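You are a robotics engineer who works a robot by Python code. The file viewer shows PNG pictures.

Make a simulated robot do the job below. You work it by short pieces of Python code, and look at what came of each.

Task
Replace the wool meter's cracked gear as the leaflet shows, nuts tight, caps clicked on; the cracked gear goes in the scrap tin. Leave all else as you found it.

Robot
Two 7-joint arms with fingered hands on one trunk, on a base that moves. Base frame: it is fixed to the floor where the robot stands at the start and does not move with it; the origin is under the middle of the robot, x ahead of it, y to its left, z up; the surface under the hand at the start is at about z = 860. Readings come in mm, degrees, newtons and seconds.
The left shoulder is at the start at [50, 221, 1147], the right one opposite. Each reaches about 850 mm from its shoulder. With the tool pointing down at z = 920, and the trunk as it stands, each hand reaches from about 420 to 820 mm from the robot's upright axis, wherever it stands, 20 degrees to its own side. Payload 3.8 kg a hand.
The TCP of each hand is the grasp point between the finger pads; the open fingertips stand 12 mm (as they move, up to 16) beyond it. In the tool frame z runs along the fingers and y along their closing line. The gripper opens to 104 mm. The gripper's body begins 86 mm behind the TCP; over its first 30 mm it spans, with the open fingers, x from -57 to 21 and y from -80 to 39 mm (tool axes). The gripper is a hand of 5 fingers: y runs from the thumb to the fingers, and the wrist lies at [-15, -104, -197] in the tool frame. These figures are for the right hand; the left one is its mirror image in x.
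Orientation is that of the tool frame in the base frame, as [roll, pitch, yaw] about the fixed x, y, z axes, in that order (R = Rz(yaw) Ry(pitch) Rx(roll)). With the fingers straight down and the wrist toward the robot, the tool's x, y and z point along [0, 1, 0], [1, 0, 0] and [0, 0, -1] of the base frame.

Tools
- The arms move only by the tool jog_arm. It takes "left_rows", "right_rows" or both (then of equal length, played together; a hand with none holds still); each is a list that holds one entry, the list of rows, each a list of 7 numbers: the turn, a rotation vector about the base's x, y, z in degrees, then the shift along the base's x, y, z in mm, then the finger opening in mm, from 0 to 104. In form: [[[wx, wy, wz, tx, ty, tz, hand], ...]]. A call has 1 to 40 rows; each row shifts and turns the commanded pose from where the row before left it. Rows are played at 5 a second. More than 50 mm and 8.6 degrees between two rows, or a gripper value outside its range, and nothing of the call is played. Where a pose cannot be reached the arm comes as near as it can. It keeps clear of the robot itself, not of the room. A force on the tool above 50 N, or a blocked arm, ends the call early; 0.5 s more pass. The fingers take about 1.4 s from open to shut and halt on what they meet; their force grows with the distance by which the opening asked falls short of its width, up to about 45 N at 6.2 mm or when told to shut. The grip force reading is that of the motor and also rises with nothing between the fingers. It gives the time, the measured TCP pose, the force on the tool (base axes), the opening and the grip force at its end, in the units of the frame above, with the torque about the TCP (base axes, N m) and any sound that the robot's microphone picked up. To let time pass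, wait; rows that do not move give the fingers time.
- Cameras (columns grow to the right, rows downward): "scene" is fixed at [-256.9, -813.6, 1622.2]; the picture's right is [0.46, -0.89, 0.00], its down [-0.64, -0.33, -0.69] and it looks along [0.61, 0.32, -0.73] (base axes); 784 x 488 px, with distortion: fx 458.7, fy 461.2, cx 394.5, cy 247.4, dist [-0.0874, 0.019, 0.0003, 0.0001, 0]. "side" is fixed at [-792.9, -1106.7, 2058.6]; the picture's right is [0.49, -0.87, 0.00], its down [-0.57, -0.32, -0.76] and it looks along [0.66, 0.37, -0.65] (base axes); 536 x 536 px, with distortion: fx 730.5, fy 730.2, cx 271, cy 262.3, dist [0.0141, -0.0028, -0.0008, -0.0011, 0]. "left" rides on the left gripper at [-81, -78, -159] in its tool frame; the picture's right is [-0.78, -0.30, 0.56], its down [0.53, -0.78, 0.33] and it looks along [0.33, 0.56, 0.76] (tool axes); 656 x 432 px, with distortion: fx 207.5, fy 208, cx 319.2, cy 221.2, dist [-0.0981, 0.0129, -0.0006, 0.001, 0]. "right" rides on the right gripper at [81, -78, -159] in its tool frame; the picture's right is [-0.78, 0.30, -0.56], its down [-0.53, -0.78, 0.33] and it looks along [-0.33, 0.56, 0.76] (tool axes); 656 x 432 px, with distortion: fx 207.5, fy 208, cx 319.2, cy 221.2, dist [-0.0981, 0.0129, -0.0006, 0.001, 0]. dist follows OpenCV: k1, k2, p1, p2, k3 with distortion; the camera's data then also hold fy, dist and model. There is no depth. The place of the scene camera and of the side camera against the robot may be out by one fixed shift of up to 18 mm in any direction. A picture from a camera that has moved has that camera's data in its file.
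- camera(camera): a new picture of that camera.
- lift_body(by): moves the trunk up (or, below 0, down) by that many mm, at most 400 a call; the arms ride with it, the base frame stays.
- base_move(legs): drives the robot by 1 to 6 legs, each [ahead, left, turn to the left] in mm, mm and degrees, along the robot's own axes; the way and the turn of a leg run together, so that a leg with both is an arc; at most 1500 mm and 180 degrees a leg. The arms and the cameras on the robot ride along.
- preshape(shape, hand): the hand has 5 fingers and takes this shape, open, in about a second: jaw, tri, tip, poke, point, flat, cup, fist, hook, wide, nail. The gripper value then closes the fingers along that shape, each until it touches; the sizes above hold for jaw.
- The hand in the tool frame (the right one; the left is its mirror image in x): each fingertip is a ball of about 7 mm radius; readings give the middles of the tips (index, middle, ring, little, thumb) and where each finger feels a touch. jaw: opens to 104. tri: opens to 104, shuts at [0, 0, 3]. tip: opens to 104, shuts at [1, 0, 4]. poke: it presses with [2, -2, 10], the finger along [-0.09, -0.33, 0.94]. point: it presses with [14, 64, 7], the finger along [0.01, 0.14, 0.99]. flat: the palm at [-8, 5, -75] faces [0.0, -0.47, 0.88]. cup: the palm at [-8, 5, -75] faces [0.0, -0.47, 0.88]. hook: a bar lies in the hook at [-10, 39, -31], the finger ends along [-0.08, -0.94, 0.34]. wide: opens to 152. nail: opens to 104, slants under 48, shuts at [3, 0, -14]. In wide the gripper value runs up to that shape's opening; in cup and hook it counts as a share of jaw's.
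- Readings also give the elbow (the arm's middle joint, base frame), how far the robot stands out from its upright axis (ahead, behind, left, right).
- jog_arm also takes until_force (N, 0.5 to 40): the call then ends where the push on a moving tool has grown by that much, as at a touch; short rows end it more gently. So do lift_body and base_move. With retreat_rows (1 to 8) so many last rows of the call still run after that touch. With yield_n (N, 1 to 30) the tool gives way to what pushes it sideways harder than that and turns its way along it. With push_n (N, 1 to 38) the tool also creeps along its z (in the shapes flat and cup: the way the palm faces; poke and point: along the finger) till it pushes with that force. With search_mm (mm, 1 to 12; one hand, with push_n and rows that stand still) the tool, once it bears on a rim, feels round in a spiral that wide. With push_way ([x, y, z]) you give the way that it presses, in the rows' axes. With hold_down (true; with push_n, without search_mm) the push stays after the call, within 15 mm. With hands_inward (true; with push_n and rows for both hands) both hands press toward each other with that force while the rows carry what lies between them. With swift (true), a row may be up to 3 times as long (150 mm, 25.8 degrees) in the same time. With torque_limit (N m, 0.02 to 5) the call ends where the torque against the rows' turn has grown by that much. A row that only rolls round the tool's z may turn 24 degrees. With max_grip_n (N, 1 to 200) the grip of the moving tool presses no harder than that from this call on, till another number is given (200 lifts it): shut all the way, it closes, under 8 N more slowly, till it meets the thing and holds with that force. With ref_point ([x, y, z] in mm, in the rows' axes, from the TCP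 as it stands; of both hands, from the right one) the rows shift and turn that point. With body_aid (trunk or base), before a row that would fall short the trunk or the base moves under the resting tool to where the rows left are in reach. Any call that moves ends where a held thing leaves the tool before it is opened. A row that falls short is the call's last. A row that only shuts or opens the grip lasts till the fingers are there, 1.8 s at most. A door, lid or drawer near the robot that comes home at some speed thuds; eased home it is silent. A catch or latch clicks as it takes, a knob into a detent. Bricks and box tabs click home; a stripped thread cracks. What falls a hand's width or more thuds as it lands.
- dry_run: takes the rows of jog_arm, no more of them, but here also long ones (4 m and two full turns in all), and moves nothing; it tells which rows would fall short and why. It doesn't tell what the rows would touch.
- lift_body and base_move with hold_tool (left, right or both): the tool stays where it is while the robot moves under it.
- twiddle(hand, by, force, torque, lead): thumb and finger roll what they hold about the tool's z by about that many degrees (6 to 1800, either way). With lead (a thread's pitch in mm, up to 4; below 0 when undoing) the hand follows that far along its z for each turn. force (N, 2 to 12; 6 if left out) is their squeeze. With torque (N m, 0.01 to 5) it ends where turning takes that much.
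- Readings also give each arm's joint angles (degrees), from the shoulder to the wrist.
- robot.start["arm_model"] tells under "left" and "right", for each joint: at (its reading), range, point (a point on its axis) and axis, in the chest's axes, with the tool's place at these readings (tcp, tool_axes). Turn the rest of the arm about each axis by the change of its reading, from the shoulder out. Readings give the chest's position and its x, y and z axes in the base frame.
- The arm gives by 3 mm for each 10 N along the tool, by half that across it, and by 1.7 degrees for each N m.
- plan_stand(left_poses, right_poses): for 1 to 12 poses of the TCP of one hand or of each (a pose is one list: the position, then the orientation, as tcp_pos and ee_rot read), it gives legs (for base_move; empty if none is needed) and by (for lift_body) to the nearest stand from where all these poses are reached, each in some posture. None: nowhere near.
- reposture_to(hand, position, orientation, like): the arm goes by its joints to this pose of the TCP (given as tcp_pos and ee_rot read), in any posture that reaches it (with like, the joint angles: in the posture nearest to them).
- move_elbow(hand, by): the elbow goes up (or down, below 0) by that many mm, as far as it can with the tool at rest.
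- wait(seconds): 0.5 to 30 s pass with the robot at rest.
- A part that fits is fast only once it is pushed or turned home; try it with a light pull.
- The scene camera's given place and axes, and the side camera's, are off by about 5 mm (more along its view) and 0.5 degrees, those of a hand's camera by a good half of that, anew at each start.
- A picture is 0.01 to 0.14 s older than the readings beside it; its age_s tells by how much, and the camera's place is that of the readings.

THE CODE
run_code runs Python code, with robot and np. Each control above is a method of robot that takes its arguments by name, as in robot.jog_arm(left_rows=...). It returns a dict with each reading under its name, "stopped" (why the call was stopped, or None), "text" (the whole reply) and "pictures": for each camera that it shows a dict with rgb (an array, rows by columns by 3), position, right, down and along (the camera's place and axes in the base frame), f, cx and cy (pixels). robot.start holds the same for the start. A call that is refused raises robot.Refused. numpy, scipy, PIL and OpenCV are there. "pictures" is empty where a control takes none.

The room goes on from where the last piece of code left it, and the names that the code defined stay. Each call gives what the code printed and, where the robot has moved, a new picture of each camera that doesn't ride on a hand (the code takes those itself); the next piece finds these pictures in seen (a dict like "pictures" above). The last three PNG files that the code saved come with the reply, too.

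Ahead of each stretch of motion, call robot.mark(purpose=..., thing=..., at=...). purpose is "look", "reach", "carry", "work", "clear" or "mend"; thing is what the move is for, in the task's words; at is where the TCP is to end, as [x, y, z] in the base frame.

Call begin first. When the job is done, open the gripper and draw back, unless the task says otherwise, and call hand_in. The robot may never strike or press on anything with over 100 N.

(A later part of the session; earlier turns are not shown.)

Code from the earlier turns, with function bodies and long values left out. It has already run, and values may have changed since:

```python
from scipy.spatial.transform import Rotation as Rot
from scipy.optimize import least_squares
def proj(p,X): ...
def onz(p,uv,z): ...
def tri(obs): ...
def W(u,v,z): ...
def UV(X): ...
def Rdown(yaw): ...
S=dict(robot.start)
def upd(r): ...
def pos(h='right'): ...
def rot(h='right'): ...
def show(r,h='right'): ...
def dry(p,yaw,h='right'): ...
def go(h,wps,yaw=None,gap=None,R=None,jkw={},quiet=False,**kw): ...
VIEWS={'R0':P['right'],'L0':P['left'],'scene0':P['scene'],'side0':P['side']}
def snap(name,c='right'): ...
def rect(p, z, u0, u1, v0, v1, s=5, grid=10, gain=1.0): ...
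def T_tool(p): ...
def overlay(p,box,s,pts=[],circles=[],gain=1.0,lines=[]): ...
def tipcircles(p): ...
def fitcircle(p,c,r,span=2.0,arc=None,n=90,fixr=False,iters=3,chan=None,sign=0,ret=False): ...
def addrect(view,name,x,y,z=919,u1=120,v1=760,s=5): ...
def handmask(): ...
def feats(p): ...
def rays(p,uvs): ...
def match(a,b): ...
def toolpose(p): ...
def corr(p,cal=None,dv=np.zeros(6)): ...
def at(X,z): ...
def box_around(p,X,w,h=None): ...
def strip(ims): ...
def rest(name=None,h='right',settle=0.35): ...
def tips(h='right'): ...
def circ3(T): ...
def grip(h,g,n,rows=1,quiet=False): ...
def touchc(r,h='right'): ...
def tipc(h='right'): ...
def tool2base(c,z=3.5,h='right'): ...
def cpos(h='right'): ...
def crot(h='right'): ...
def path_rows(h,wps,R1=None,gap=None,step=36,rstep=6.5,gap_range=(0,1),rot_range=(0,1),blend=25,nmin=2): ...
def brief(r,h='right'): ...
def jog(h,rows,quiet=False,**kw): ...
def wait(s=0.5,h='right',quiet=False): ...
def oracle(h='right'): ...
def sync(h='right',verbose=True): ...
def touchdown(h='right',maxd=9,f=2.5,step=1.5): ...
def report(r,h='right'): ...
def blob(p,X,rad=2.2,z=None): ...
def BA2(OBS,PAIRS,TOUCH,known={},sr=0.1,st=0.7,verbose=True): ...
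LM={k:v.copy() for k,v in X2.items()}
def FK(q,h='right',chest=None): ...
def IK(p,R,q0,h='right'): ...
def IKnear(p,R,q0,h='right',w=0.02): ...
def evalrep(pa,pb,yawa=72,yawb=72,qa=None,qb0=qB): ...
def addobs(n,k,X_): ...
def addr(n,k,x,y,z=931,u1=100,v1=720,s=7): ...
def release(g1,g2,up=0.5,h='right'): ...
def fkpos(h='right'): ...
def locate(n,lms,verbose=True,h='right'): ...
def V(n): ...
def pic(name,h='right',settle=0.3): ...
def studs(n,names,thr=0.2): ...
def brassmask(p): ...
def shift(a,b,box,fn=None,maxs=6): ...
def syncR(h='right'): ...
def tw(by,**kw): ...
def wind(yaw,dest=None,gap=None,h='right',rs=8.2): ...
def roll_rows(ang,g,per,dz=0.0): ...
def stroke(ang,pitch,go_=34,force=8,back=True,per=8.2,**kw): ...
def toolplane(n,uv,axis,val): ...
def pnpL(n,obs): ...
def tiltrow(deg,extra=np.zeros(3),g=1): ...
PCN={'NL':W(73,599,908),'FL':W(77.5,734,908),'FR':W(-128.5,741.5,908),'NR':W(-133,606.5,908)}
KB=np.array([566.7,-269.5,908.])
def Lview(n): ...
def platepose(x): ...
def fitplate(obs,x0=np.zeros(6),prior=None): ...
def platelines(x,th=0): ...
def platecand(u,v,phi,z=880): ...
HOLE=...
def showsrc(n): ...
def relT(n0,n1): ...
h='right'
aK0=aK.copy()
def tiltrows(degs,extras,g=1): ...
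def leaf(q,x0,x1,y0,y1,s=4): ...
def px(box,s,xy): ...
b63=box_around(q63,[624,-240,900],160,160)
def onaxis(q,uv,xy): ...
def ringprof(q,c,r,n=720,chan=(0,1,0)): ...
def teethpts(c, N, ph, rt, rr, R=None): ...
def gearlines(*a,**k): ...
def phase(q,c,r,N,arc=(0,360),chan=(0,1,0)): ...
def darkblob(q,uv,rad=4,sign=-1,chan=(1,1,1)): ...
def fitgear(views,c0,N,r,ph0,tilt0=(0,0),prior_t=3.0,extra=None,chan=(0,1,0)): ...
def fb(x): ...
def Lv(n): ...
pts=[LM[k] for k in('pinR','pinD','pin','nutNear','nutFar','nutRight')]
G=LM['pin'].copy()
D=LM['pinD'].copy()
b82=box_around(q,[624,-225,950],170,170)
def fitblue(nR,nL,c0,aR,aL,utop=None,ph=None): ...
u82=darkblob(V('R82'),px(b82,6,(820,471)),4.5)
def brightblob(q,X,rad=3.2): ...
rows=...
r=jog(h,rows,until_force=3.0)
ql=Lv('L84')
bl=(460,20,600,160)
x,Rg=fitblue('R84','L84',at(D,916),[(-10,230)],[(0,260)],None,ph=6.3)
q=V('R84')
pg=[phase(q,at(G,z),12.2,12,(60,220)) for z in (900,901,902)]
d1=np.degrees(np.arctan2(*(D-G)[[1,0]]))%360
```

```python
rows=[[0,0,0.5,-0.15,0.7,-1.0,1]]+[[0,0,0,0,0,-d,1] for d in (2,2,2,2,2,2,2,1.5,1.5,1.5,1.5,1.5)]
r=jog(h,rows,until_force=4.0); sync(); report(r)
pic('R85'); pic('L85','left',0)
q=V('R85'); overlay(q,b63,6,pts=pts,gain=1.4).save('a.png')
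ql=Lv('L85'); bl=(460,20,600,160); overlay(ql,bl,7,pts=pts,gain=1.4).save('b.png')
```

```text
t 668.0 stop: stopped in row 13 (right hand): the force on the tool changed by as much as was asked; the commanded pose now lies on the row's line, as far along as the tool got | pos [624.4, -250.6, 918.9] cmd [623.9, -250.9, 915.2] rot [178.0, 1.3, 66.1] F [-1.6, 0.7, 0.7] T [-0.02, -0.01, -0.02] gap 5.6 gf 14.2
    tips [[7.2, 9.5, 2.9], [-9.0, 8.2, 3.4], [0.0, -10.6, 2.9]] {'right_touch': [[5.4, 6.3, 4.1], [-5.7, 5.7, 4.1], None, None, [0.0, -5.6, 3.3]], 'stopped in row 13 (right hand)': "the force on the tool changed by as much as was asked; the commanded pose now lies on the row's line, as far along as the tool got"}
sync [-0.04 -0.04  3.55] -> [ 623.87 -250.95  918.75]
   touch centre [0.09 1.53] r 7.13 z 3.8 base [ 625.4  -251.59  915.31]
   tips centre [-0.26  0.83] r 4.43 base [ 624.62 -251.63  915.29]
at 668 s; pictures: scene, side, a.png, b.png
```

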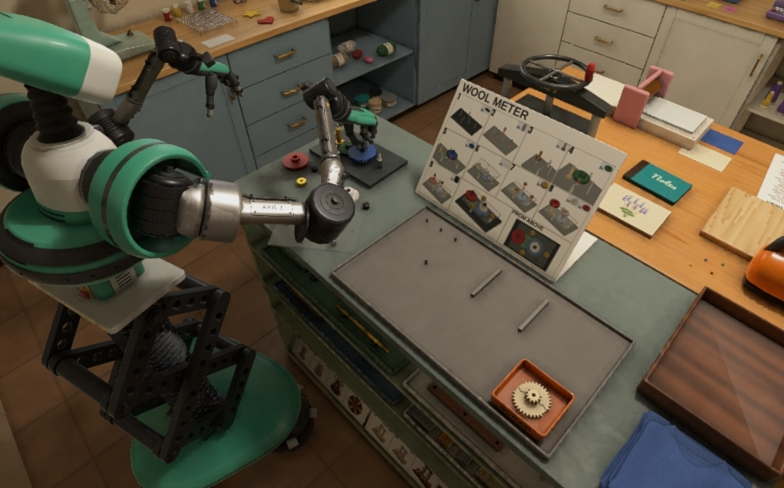

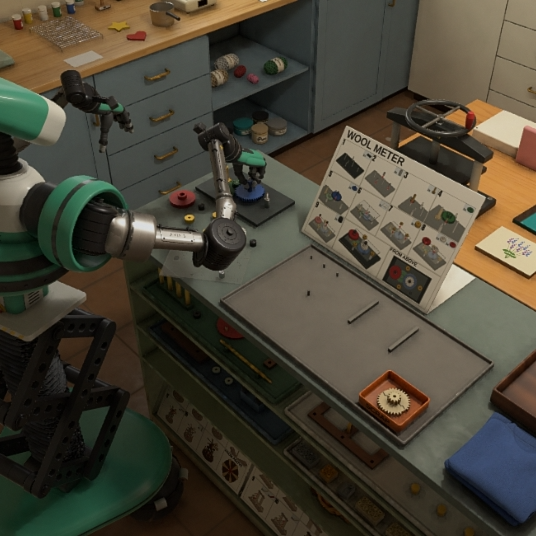

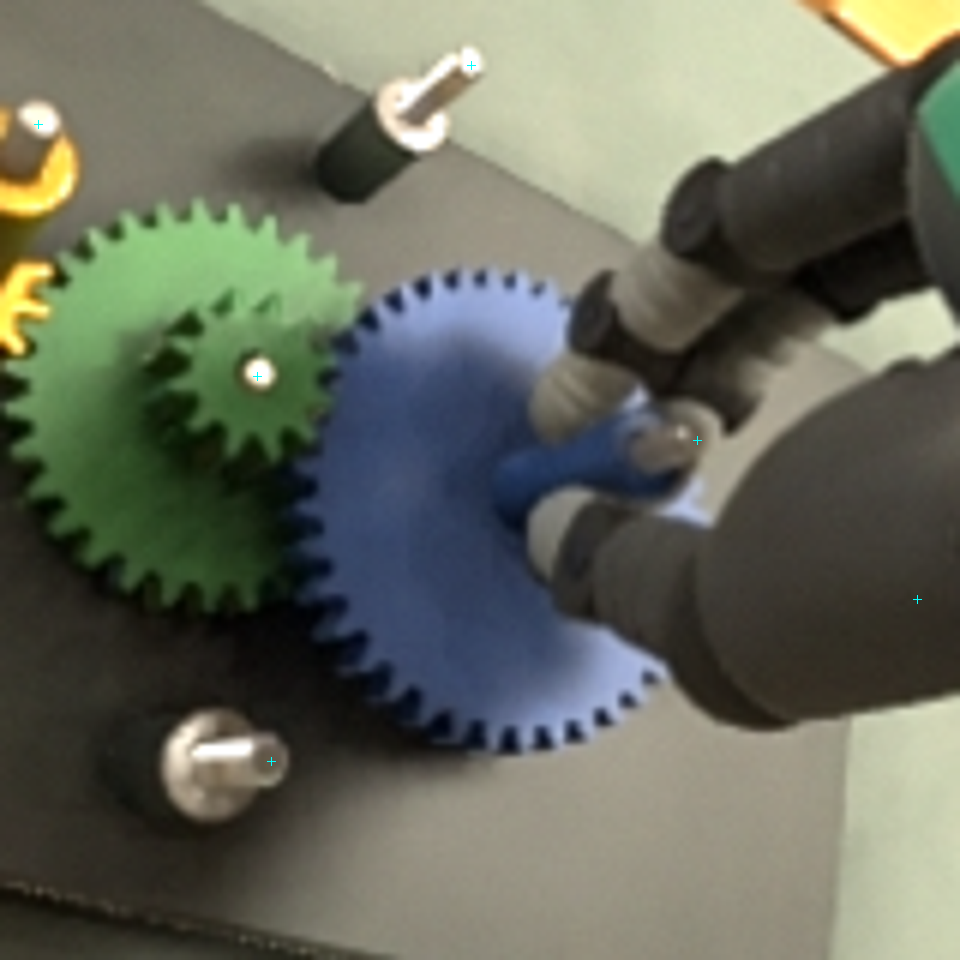

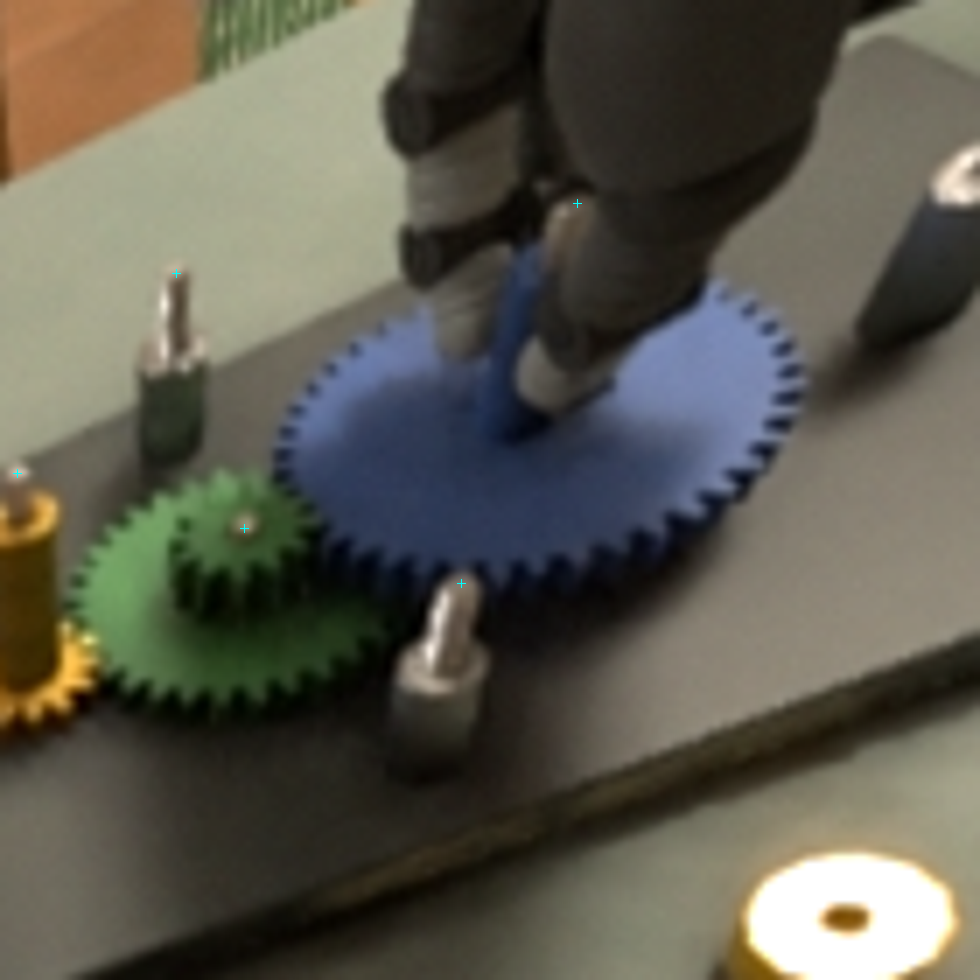

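```python
tt=locate('R85',[(LM['pin'],px(b63,6,(259,373))),(LM['nutFar'],px(b63,6,(471,62))),(LM['pinR'],px(b63,6,(38,119)))])
x,Rg=fitblue('R85','L85',at(D,899),[(100,230),(-10,45)],[(100,260),(0,45)],None,ph=6.3)
robot.mark(purpose='clear',thing='blue gear',at=list(at(cpos(),968)))
r=release(10,24,up=0.5); brief(r)
q73=V('R73'); q61=V('R61')
strip([rect(q73,866,-330,-20,280,560,s=3,grid=20,gain=1.3)]).save('a.png')
overlay(q61,(250,210,370,330),7,gain=1.5).save('b.png')
```

```text
R85 true tcp [ 623.94 -250.4   918.06] cmd [ 623.87 -250.95  918.75] err [ 0.06  0.54 -0.69] res [[-0.3, -0.0], [0.0, -0.1], [0.1, 0.1]]
R85 [ 625.47 -250.42  899.     -0.55   -0.93    7.65] 48.7 bottom [ 625.83 -250.63  877.  ] top [ 624.93 -250.1   932.49]
t 669.7 stop: None | pos [622.7, -250.4, 920.3] cmd [623.9, -250.9, 919.3] rot [178.0, 1.2, 66.2] F [-0.2, 1.3, 0.1] T [-0.02, 0.01, 0.0] gap 25.7 gf 0.1
    tips [[7.8, 19.8, 3.0], [-8.6, 20.1, 4.1], [-0.4, -20.0, 3.2]] {}
at 670 s; pictures: scene, side, a.png, b.png
```

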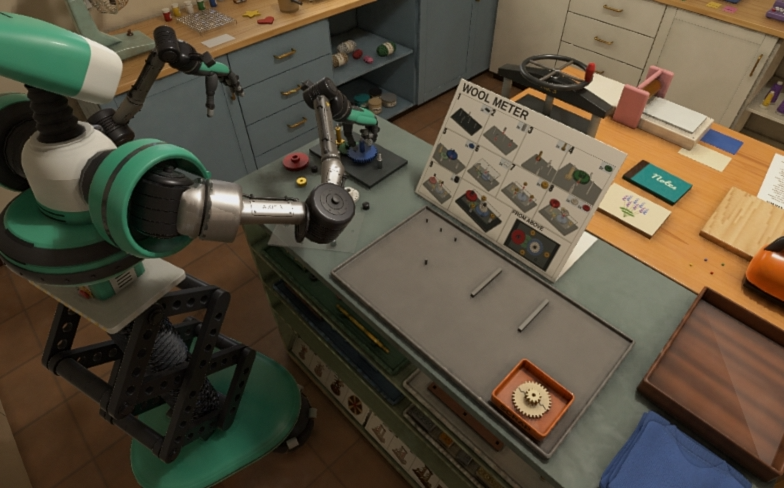

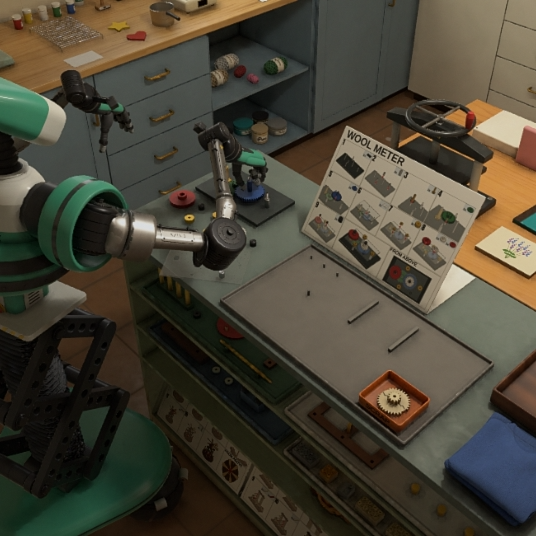

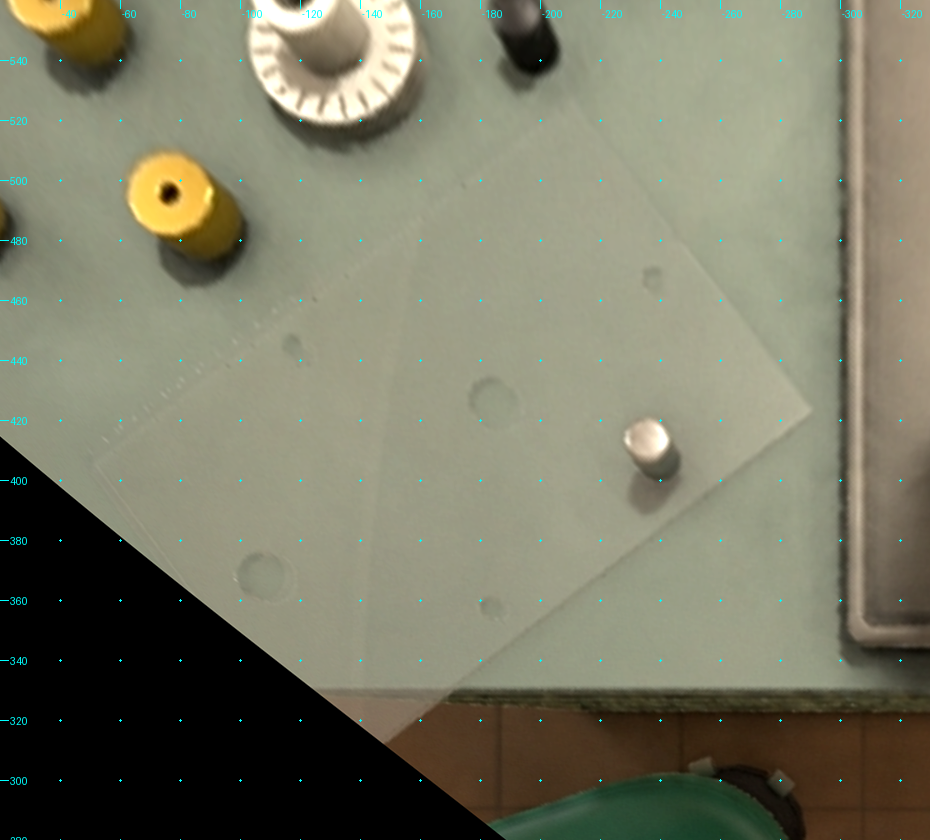

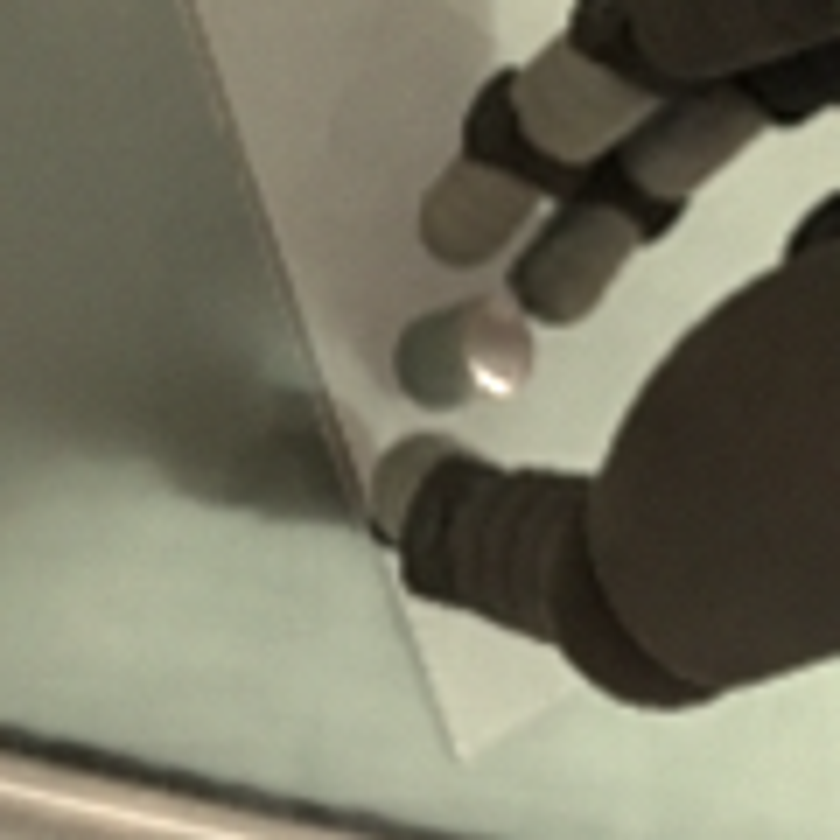

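```python
R_,t_=toolpose(VIEWS['R61'])
for z in (-4,-3,-2): 
    X=onz(q61,px((250,210),7,(497,355)),t_[2]-z); print(z,(R_.T@(X-t_)).round(2))
X=onz(q61,px((250,210),7,(438,362)),t_[2]-13.3); print('base',(R_.T@(X-t_)).round(2))
c_=fitcircle(q61,X,6.3,span=1.5,arc=(100,290)); print(c_, (R_.T@(c_[0]-t_)).round(2))
KT=VIEWS['R61']['cmd']+VIEWS['R61']['cmdR'].apply(R_.T@(c_[0]-t_)); print(KT, W(-238.5,407,866))
tg=at(KT,908)-Rdown(155).apply([-0.8,2.3,0])
robot.mark(purpose='reach',thing='clear plate',at=list(at(tg,879)))
p0=cpos()
rows=path_rows(h,[at(p0,980),at(0.5*(p0+tg),965),at(tg,945),tg],Rdown(155),gap=22,rot_range=(0.12,0.92),blend=[22,80,28])
print(robot.dry_run(right_rows=[rows])['text'])
P=np.cumsum(np.array(rows)[:,3:6],0)+p0; print(P.round(0)[:8])
```

```text
-4 [-1.22  0.35 -3.99]
-3 [-1.76  0.86 -2.99]
-2 [-2.31  1.36 -1.98]
base [-1.78  3.16 13.31]
(array([ 313.58, -352.67,  866.3 ]), np.float64(6.919196922803187), 1.0) [-1.39  2.78 13.31]
[ 313.11 -352.74  866.83] [ 313.38 -352.6   866.  ]
every row is in reach
right fingertips at the last pose, as now bent (base frame): [[312.0, -334.0, 905.0], [328.0, -340.0, 904.0], [331.0, -372.0, 965.0], [341.0, -377.0, 972.0], [303.0, -373.0, 905.0]]
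[[ 624. -251.  921.]
 [ 624. -251.  925.]
 [ 624. -251.  932.]
 [ 624. -251.  941.]
 [ 624. -251.  954.]
 [ 622. -252.  968.]
 [ 609. -256.  978.]
 [ 590. -262.  977.]]
at 670 s; pictures: scene, side
```

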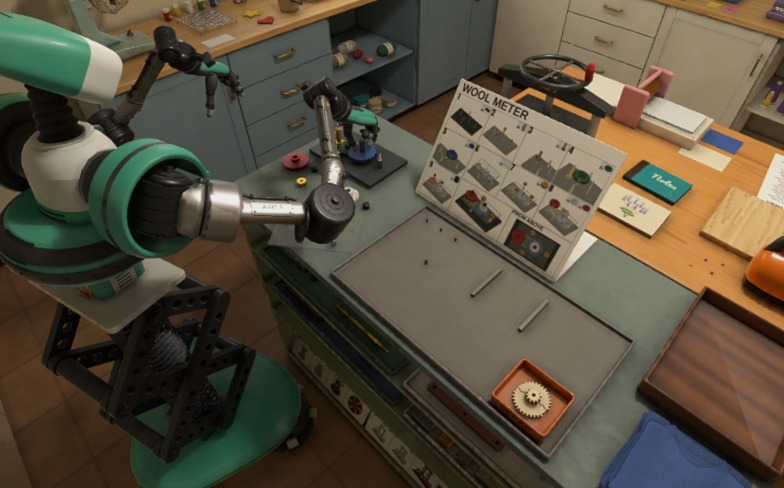

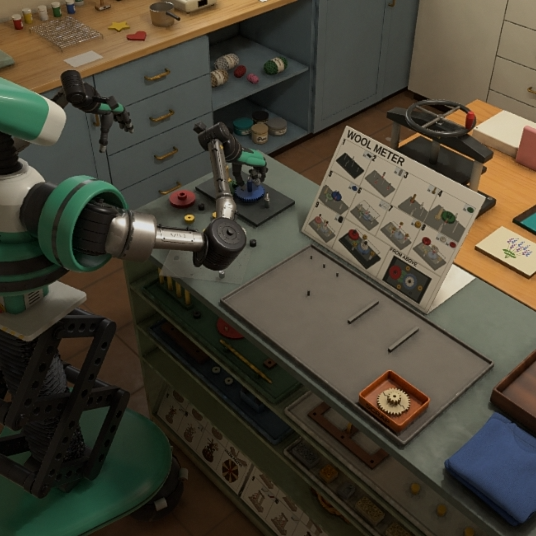

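```python
r=jog(h,rows)
pic('R86'); q=V('R86')
overlay(q,(190,100,400,340),5,pts=[at(KT,866.5),at(KT,882.5)],gain=1.4).save('a.png')
overlay(q,box_around(q,at(KT,875),50,50),16,circles=[(at(KT,866.5),6.5),(at(KT,882.5),6.5)],gain=1.4).save('b.png')
print(toolpose(VIEWS['R86'])[1],VIEWS['R86']['fk'],cpos())
```

```text
t 675.2 stop: None | pos [311.4, -355.6, 908.6] cmd [311.4, -354.5, 908.0] rot [-180.0, 0.0, 154.7] F [0.6, -0.9, 0.6] T [0.03, -0.03, -0.02] gap 22.7 gf 0.0
    tips [[8.7, 17.9, 4.2], [-9.6, 17.6, 4.0], [-0.4, -20.0, 3.2]] {}
[ 310.18 -354.04  907.82] [ 309.97 -356.18  908.36] [ 311.41 -354.49  908.  ]
at 675 s; pictures: scene, side, a.png, b.png
```

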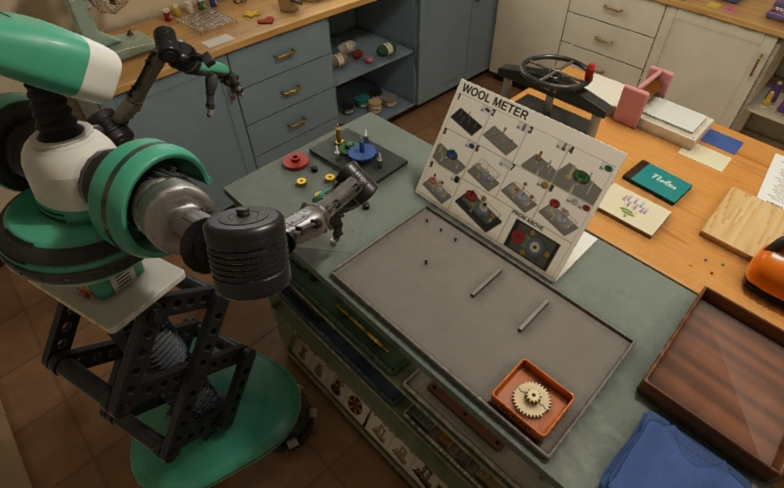

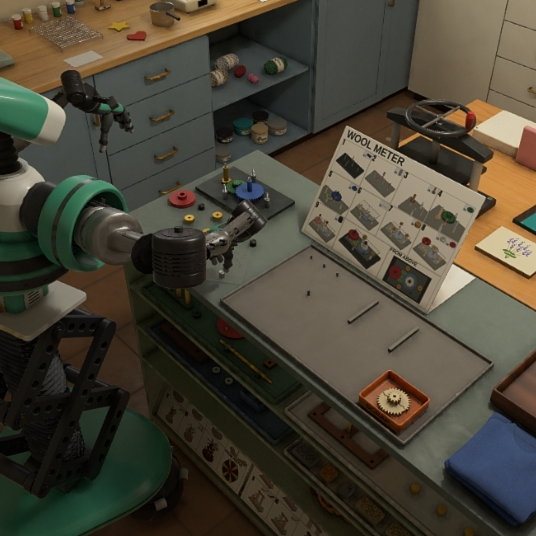

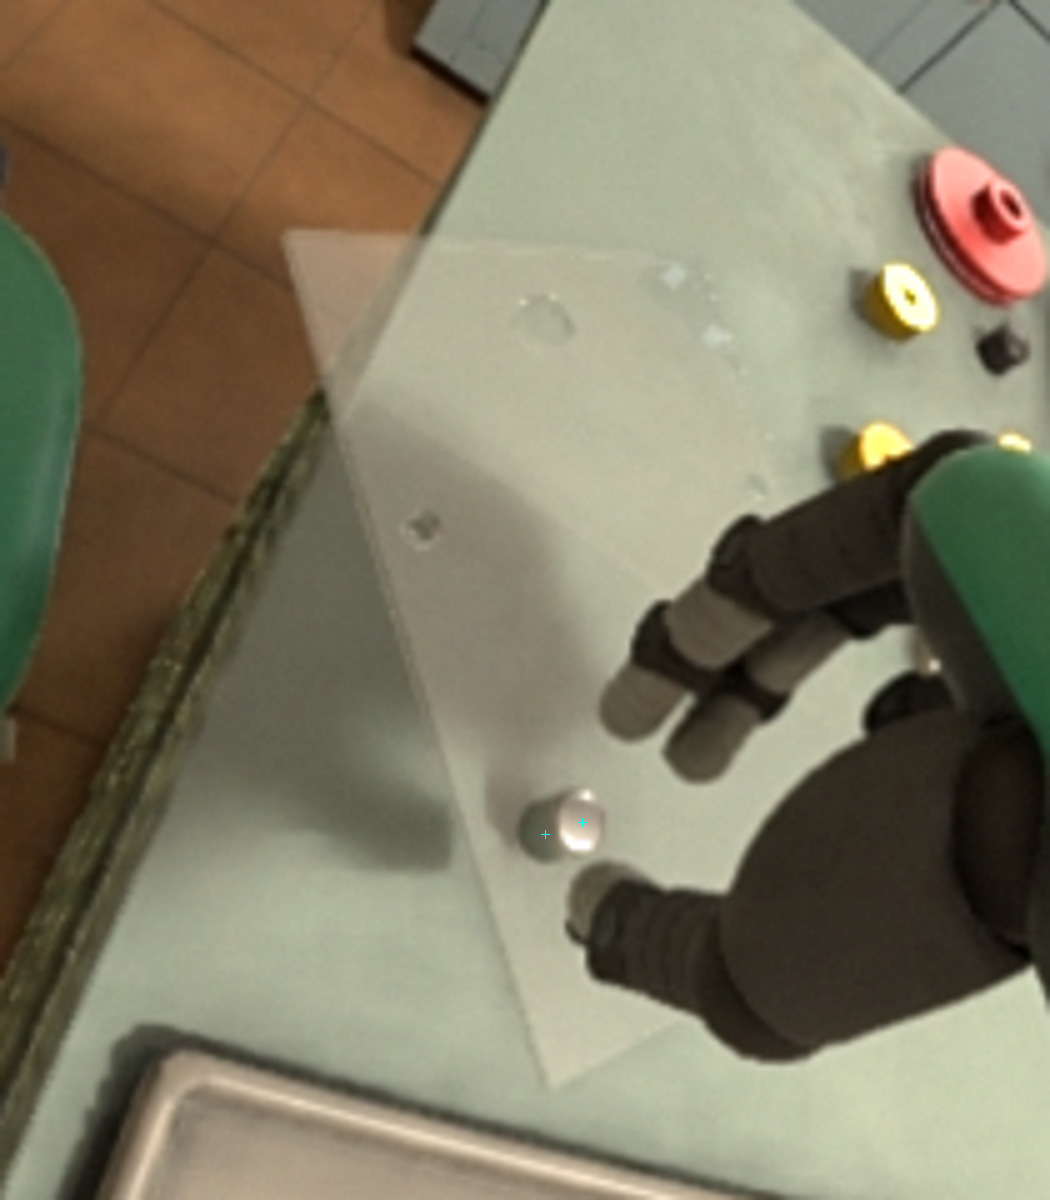

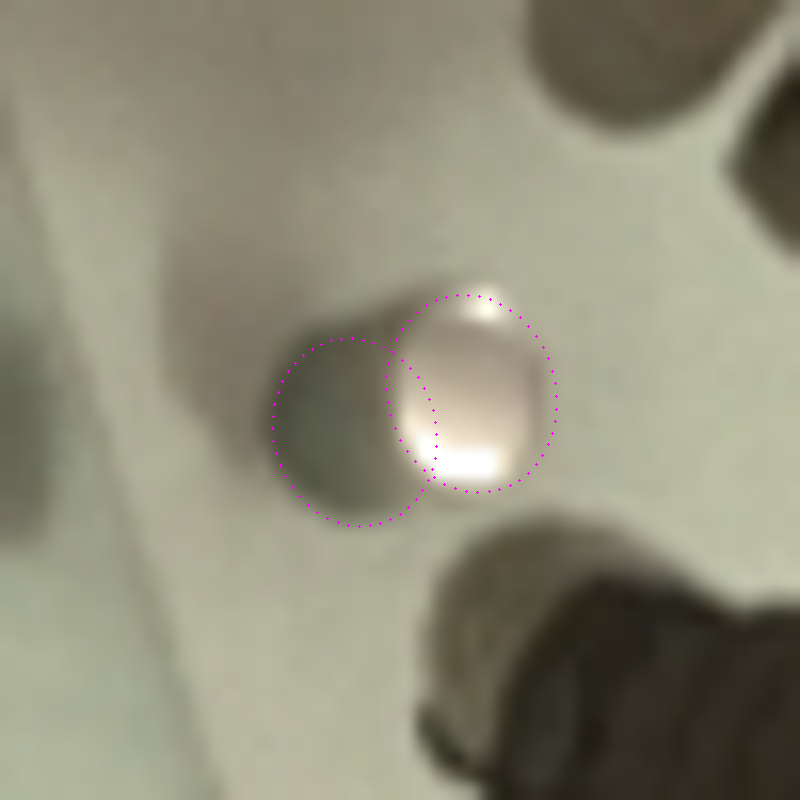

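```python
tg=cpos()+[0.9,-0.1,0]
r=go(h,[at(tg,879.3)],gap=20,step=12)
pic('R87'); q=V('R87'); R_,t_=toolpose(VIEWS['R87'])
X=t_+R_@[-0.8,2.3,13.0]
c_=fitcircle(q,X,6.6,span=2.5,arc=(100,290)); print(c_, (R_.T@(c_[0]-t_)).round(2))
strip([overlay(VIEWS['R61'],(285,235,345,295),10,gain=1.4),overlay(q,(285,235,345,295),10,circles=[(c_[0],c_[1])],gain=1.4)]).save('a.png')
for n in ('R53','R54','R55_0','R55_1','R56'): print(n,VIEWS[n]['cmd'].round(1),VIEWS[n]['eer'],VIEWS[n]['tips'][[0,1,4]].tolist())
strip([overlay(VIEWS[n],(285,235,345,295),6,gain=1.4) for n in ('R53','R54','R55_0','R56')]).save('b.png')
```

```text
t 676.5 stop: None | pos [311.2, -356.0, 879.2] cmd [312.3, -354.6, 879.3] rot [-180.0, 0.0, 154.7] F [-0.8, 0.2, -0.2] T [0.02, 0.01, 0.01] gap 18.2 gf 0.2
    tips [[8.1, 17.3, 3.9], [-9.0, 17.5, 3.9], [0.0, -17.8, 3.0]] {}
(array([ 314.15, -351.59,  865.93]), np.float64(6.68893672110427), 1.0) [-1.62  2.57 13.  ]
R53 [ 564.9 -269.6  921. ] [180.    0.4 120. ] [[8.6, 7.1, 3.8], [-11.5, 8.9, 4.7], [-0.9, -9.9, 1.7]]
R54 [ 564.9 -269.6  931. ] [-179.9    0.4  120. ] [[8.6, 7.1, 3.8], [-11.5, 8.9, 4.7], [-0.8, -8.9, 2.7]]
R55_0 [ 564.8 -269.2  930.8] [175.3   0.5 120. ] [[9.6, 7.4, 3.9], [-8.5, 9.7, 4.1], [-0.1, -9.3, 1.9]]
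R55_1 [ 564.8 -268.7  930.6] [170.4   0.2 120. ] [[9.6, 7.4, 3.9], [-8.5, 9.7, 4.1], [-0.2, -8.2, 1.5]]
R56 [ 564.8 -268.7  930.6] [170.4   0.2 120. ] [[9.6, 7.4, 3.9], [-8.5, 9.7, 4.1], [-0.2, -8.2, 1.5]]
at 676 s; pictures: scene, side, a.png, b.png
```

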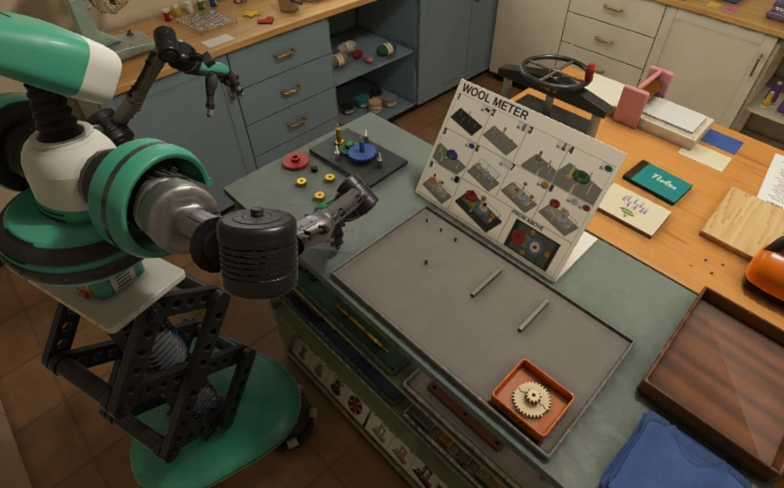

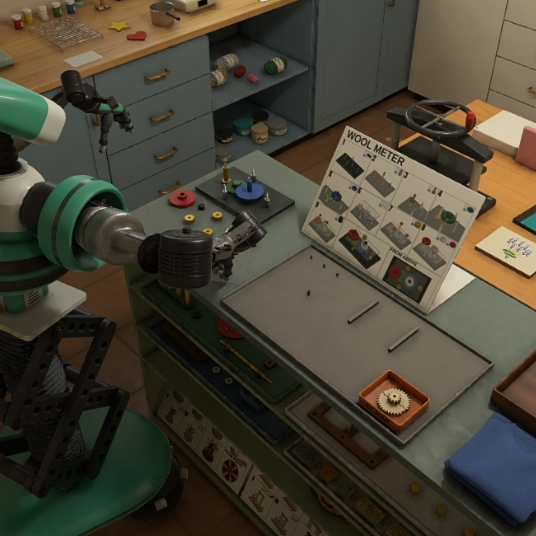

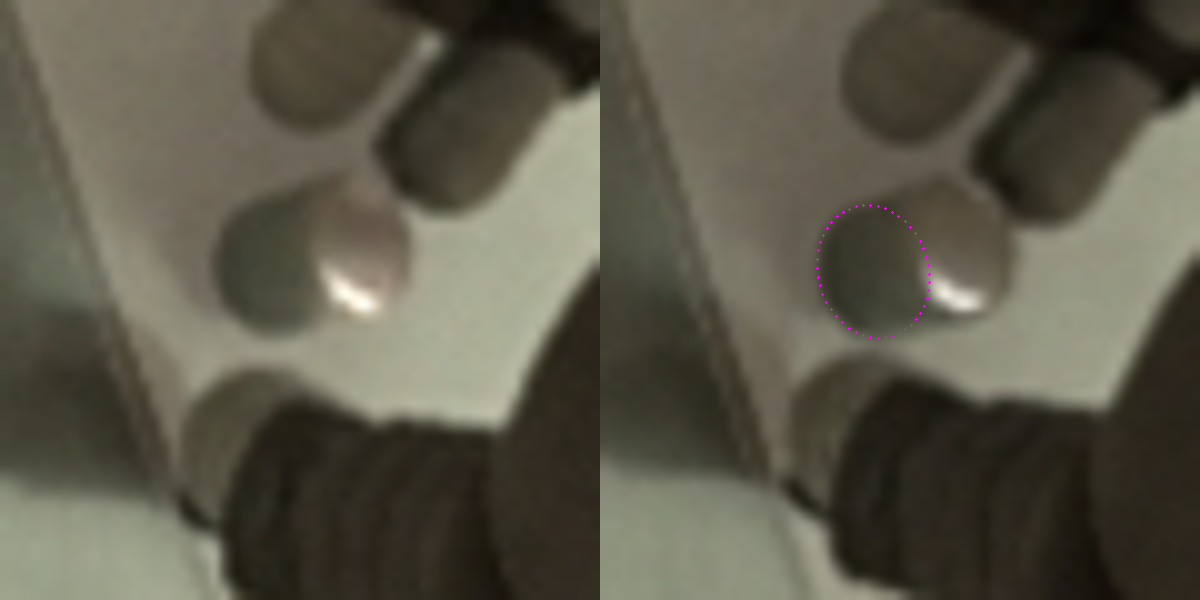

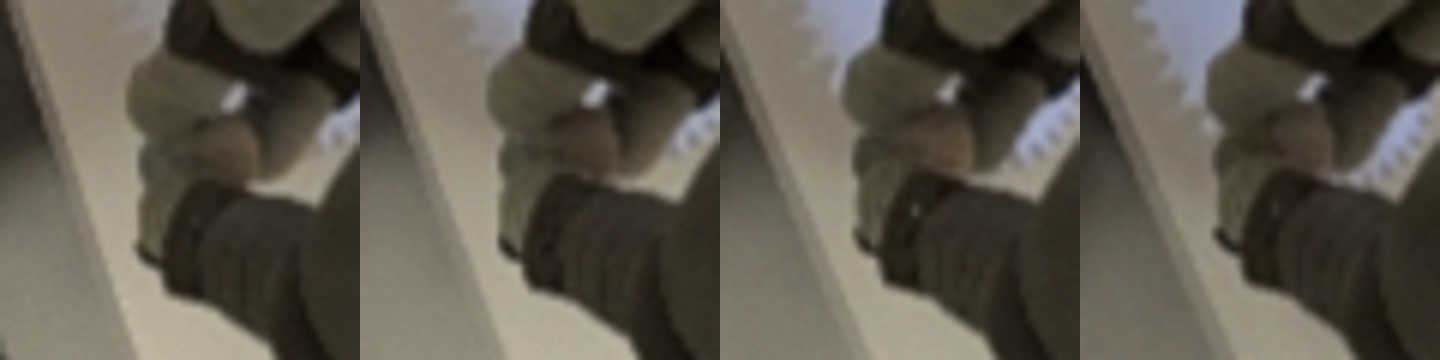

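```python
r=grip(h,1,20); report(r)
if r['right_grasp_force']<17: r=wait(0.5); report(r)
robot.mark(purpose='carry',thing='clear plate',at=[565,-269.5,921])
aK=Rot.from_euler('z',35,degrees=True).apply(aK0)
rows=tiltrows([13.4*f for f in (0.15,0.3,0.3,0.25)],[[0,0,0.3],[0,0,0.7],[0,0,1.2],[0,0,2.5]])+[[0,0,0,0,0,d,1] for d in (5,6,6,3)]
r=jog(h,rows); report(r)
pic('R88')
overlay(VIEWS['R88'],(200,110,420,340),5,gain=1.3).save('a.png')
```

```text
t 677.6 stop: None | pos [311.3, -356.3, 879.0] cmd [312.3, -354.6, 879.3] rot [-180.0, 0.0, 154.7] F [-0.2, -0.3, 0.5] T [0.03, -0.02, 0.04] gap 6.0 gf 14.2
    tips [[9.6, 8.7, 4.4], [-8.8, 10.8, 4.2], [0.6, -9.7, 3.2]] {'right_mean force': [-0.03, 0.41, 0.11], 'right_touch': [[4.2, 6.7, 3.8], [-6.1, 7.5, 3.8], None, None, [-0.3, -5.4, 3.3]]}
   touch centre [-1.36  1.88] r 7.36 z 3.6 base [ 314.33 -353.46  875.8 ]
   tips centre [-0.46  2.22] r 4.97 base [ 313.66 -352.77  875.8 ]
t 678.1 stop: None | pos [311.3, -356.3, 879.0] cmd [312.3, -354.6, 879.3] rot [179.9, 0.0, 154.7] F [0.0, -0.3, 0.1] T [0.02, -0.07, 0.02] gap 4.6 gf 16.5
    tips [[9.6, 8.7, 4.4], [-8.8, 10.8, 4.2], [0.6, -9.7, 3.2]] {'right_mean force': [0.16, 0.17, -0.2], 'right_touch': [[5.1, 7.2, 3.9], [-5.3, 6.7, 6.7], None, None, [0.1, -4.9, 3.0]]}
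   touch centre [0.13 2.17] r 7.07 z 4.5 base [ 313.11 -352.57  875.8 ]
   tips centre [-0.46  2.22] r 4.97 base [ 313.66 -352.77  875.8 ]
t 680.1 stop: None | pos [312.3, -356.2, 903.4] cmd [312.0, -355.3, 903.4] rot [166.8, 0.3, 154.8] F [-1.0, -0.6, -1.5] T [-0.1, 0.05, -0.04] gap 4.6 gf 20.3
    tips [[8.7, 9.7, 4.3], [-11.1, 8.9, 4.0], [0.0, -5.8, 2.1]] {'right_touch': [[5.5, 7.7, 2.8], [-7.5, 7.3, 4.6], None, None, [0.0, -3.7, 4.1]]}
   touch centre [-0.88  3.75] r 7.51 z 3.8 base [ 314.68 -351.6   900.86]
   tips centre [-1.02  4.97] r 3.82 base [ 315.31 -350.59  901.14]
at 680 s; pictures: scene, side, a.png
```

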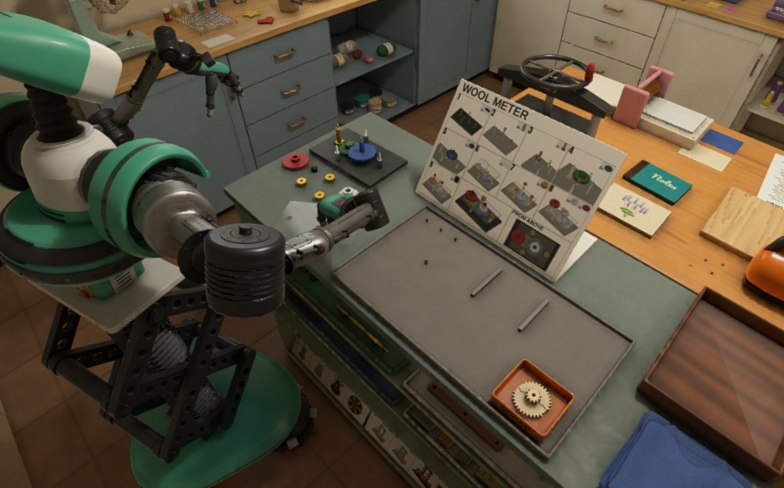

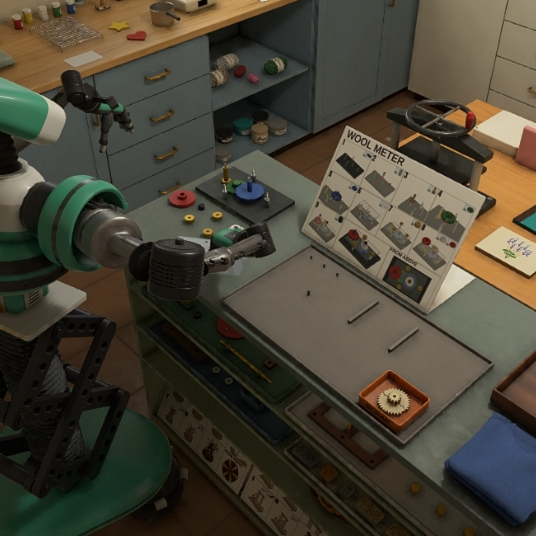

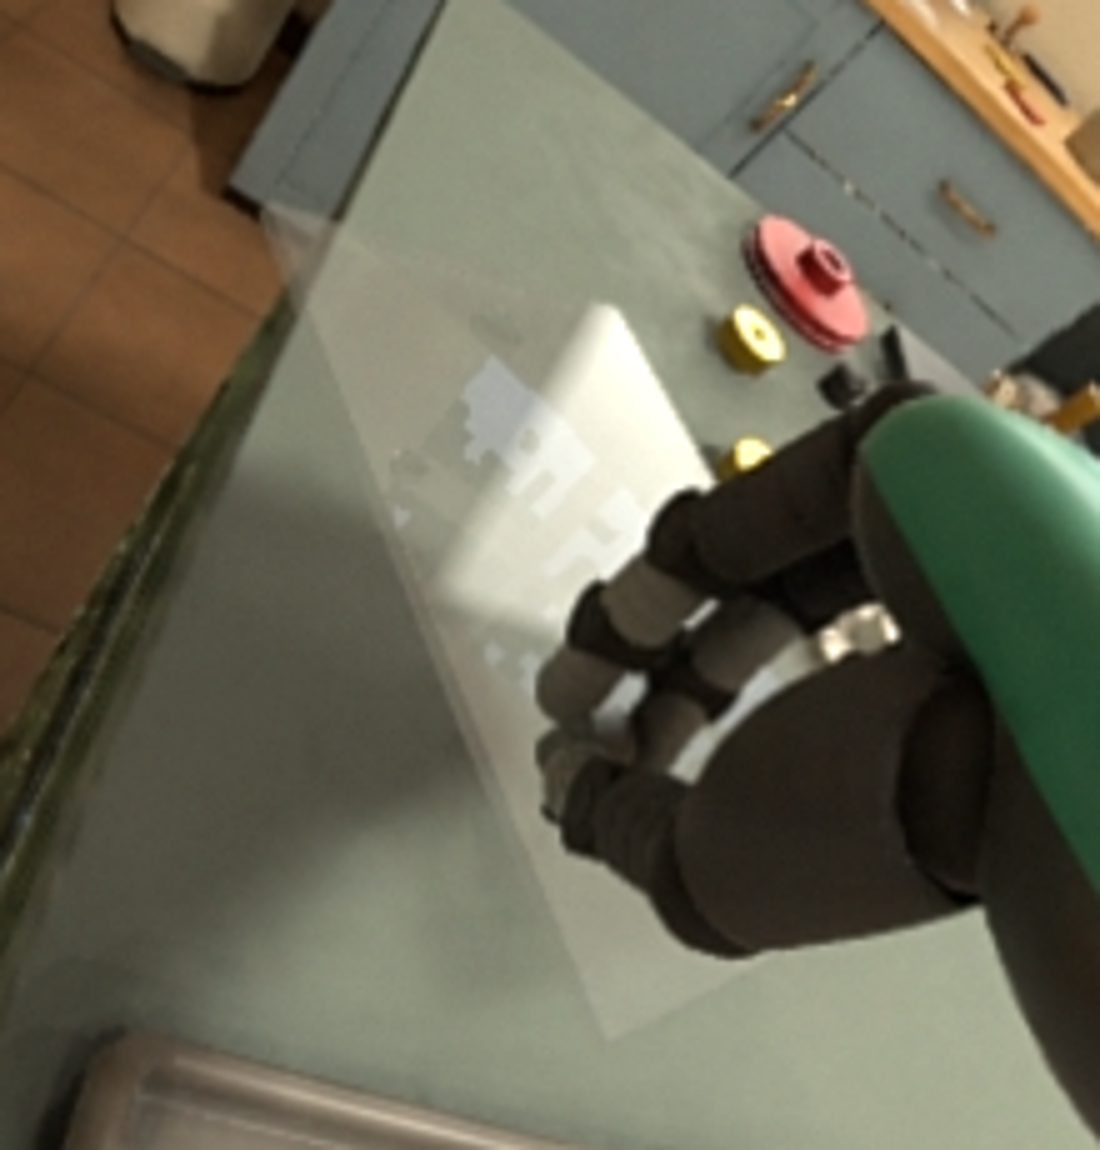

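```python
def fitplate2(obs,R0,t0,knob=None,sk=1.0):
    # plate pose: X -> R(X-KB)+t
    def T_(x): 
        R=Rot.from_rotvec(np.radians(x[:3]))*R0
        return lambda X_: R.apply(np.array(X_)-KB)+t0+x[3:]
    def f(x):
        T=T_(x); r=[(proj(q_,T(X_))[0]-uv)/0.5 for q_,X_,uv in obs]
        if knob is not None: r.append((T(KB+[0,0,KZ])-knob)/sk)
        return np.concatenate(r)
    s=least_squares(f,np.zeros(6)); return s.x,T_(s.x),s.fun
KZ=9.5
q=V('R88'); R_,t_=toolpose(VIEWS['R88']); bb=(200,110)
obs=[(q,PCN['NL'],px(bb,5,(270,203))),(q,PCN['FL'],px(bb,5,(608,302))),(q,PCN['NR'],px(bb,5,(617,1038)))]
R35=Rot.from_euler('z',35,degrees=True)
x,T,res=fitplate2(obs,R35,t_-[0,0,13],knob=t_+R_@[-1,3.8,3.5],sk=1.0); print(x.round(2),res.round(1))
for k in PCN: print(k,T(PCN[k]).round(1))
ks=['NL','FL','FR','NR']; 
def plines(T): return [(T(PCN[ks[i]]),T(PCN[ks[(i+1)%4]])) for i in range(4)]
def pcirc(T): return [(T(HOLE[k]),8 if k in'RD' else 3.7) for k in HOLE]
overlay(q,(200,110,420,340),5,gain=1.3,lines=plines(T),circles=pcirc(T)).save('a.png')
overlay(seen['scene'],(240,160,400,290),7,gain=1.5).save('b.png')
```

```text
[-4.96  2.94 -4.    4.31  4.06  1.21] [-2.1 -1.2  1.7  1.5 -0.1  0.4  2.   1.2  0.2]
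NL [ 259.4 -206.2  882.6]
FL [ 389.6 -171.8  872.6]
FR [ 443.6 -370.3  886.5]
NR [ 313.4 -404.6  896.5]
at 680 s; pictures: a.png, b.png
```

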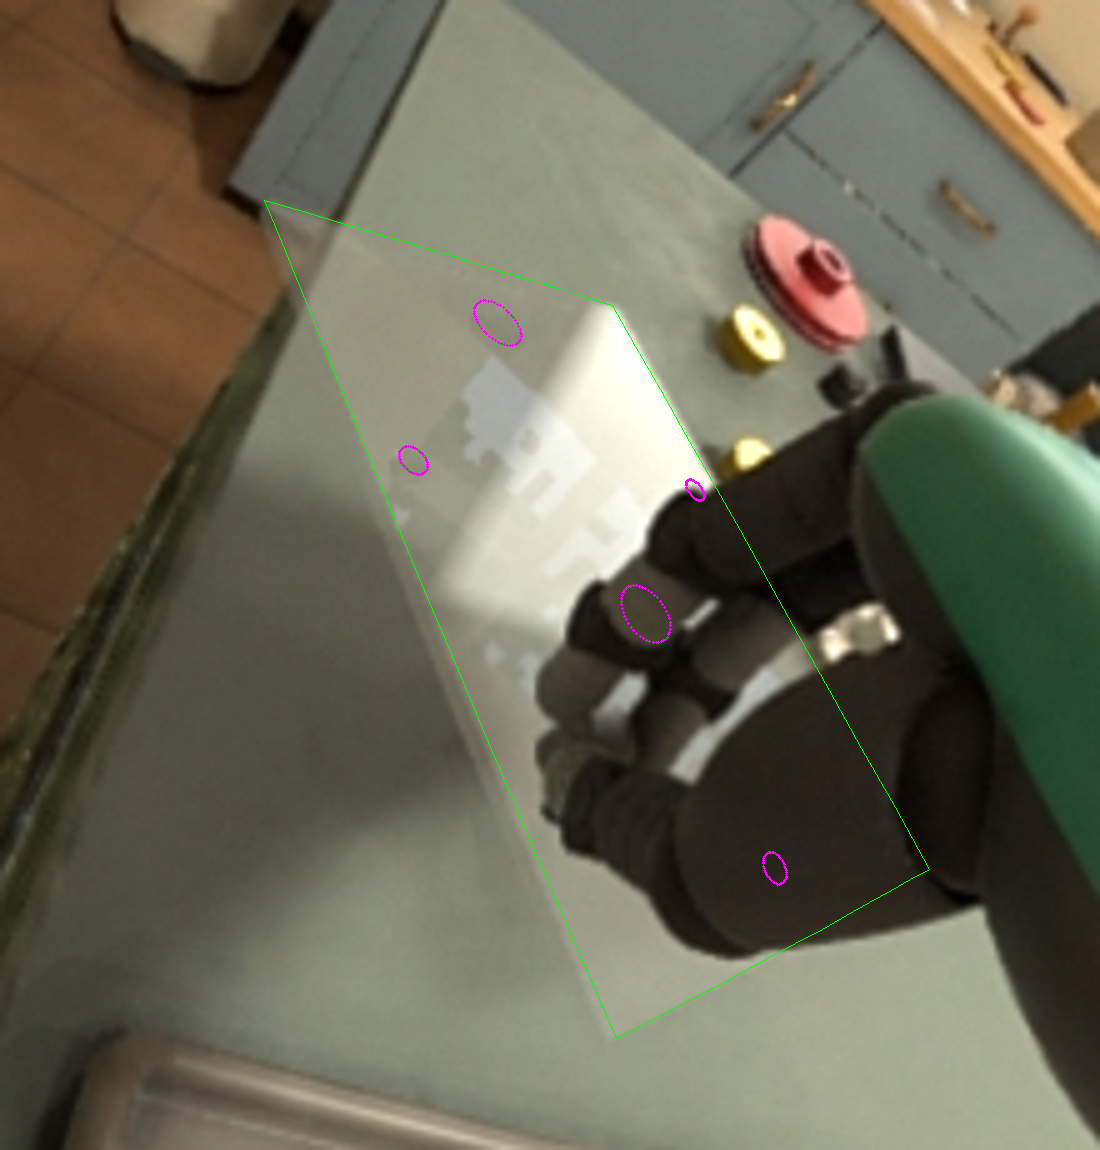

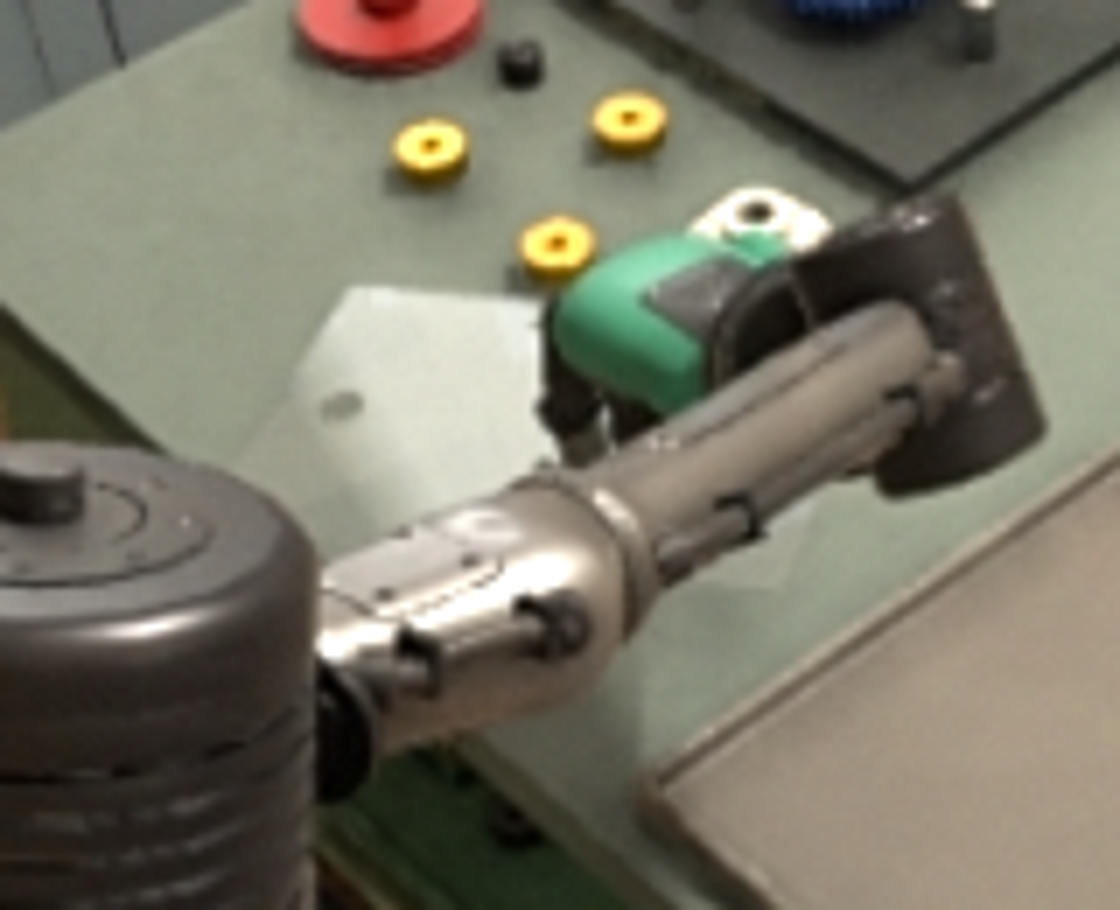

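```python
r=wait(1.0); report(r)
pic('R89')
for bx in ((245,140,275,175),(310,160,335,200),(312,300,335,325)):
    print(shift(VIEWS['R88'],VIEWS['R89'],bx))
```

```text
t 681.1 stop: None | pos [312.3, -356.3, 903.2] cmd [312.0, -355.3, 903.4] rot [166.8, 0.3, 154.8] F [-0.1, 0.2, -2.0] T [-0.11, 0.05, 0.02] gap 4.3 gf 20.1
    tips [[8.7, 10.1, 3.6], [-11.1, 8.9, 4.0], [0.0, -5.8, 2.1]] {'right_mean force': [0.03, -0.09, -1.44], 'right_touch': [[6.8, 8.2, 3.0], [-6.9, 7.5, 4.5], None, None, [-0.3, -3.6, 4.1]]}
   touch centre [0.14 4.17] r 7.78 z 3.9 base [ 313.92 -350.8   900.96]
   tips centre [-0.93  5.04] r 3.88 base [ 315.25 -350.49  901.16]
(array([-0.25,  0.26]), np.float64(0.29756117354114575))
(array([-0.56,  1.9 ]), np.float64(0.09719186313736573))
(array([ 0.6 , -0.37]), np.float64(0.19874974230024378))
at 681 s; pictures: scene, side
```

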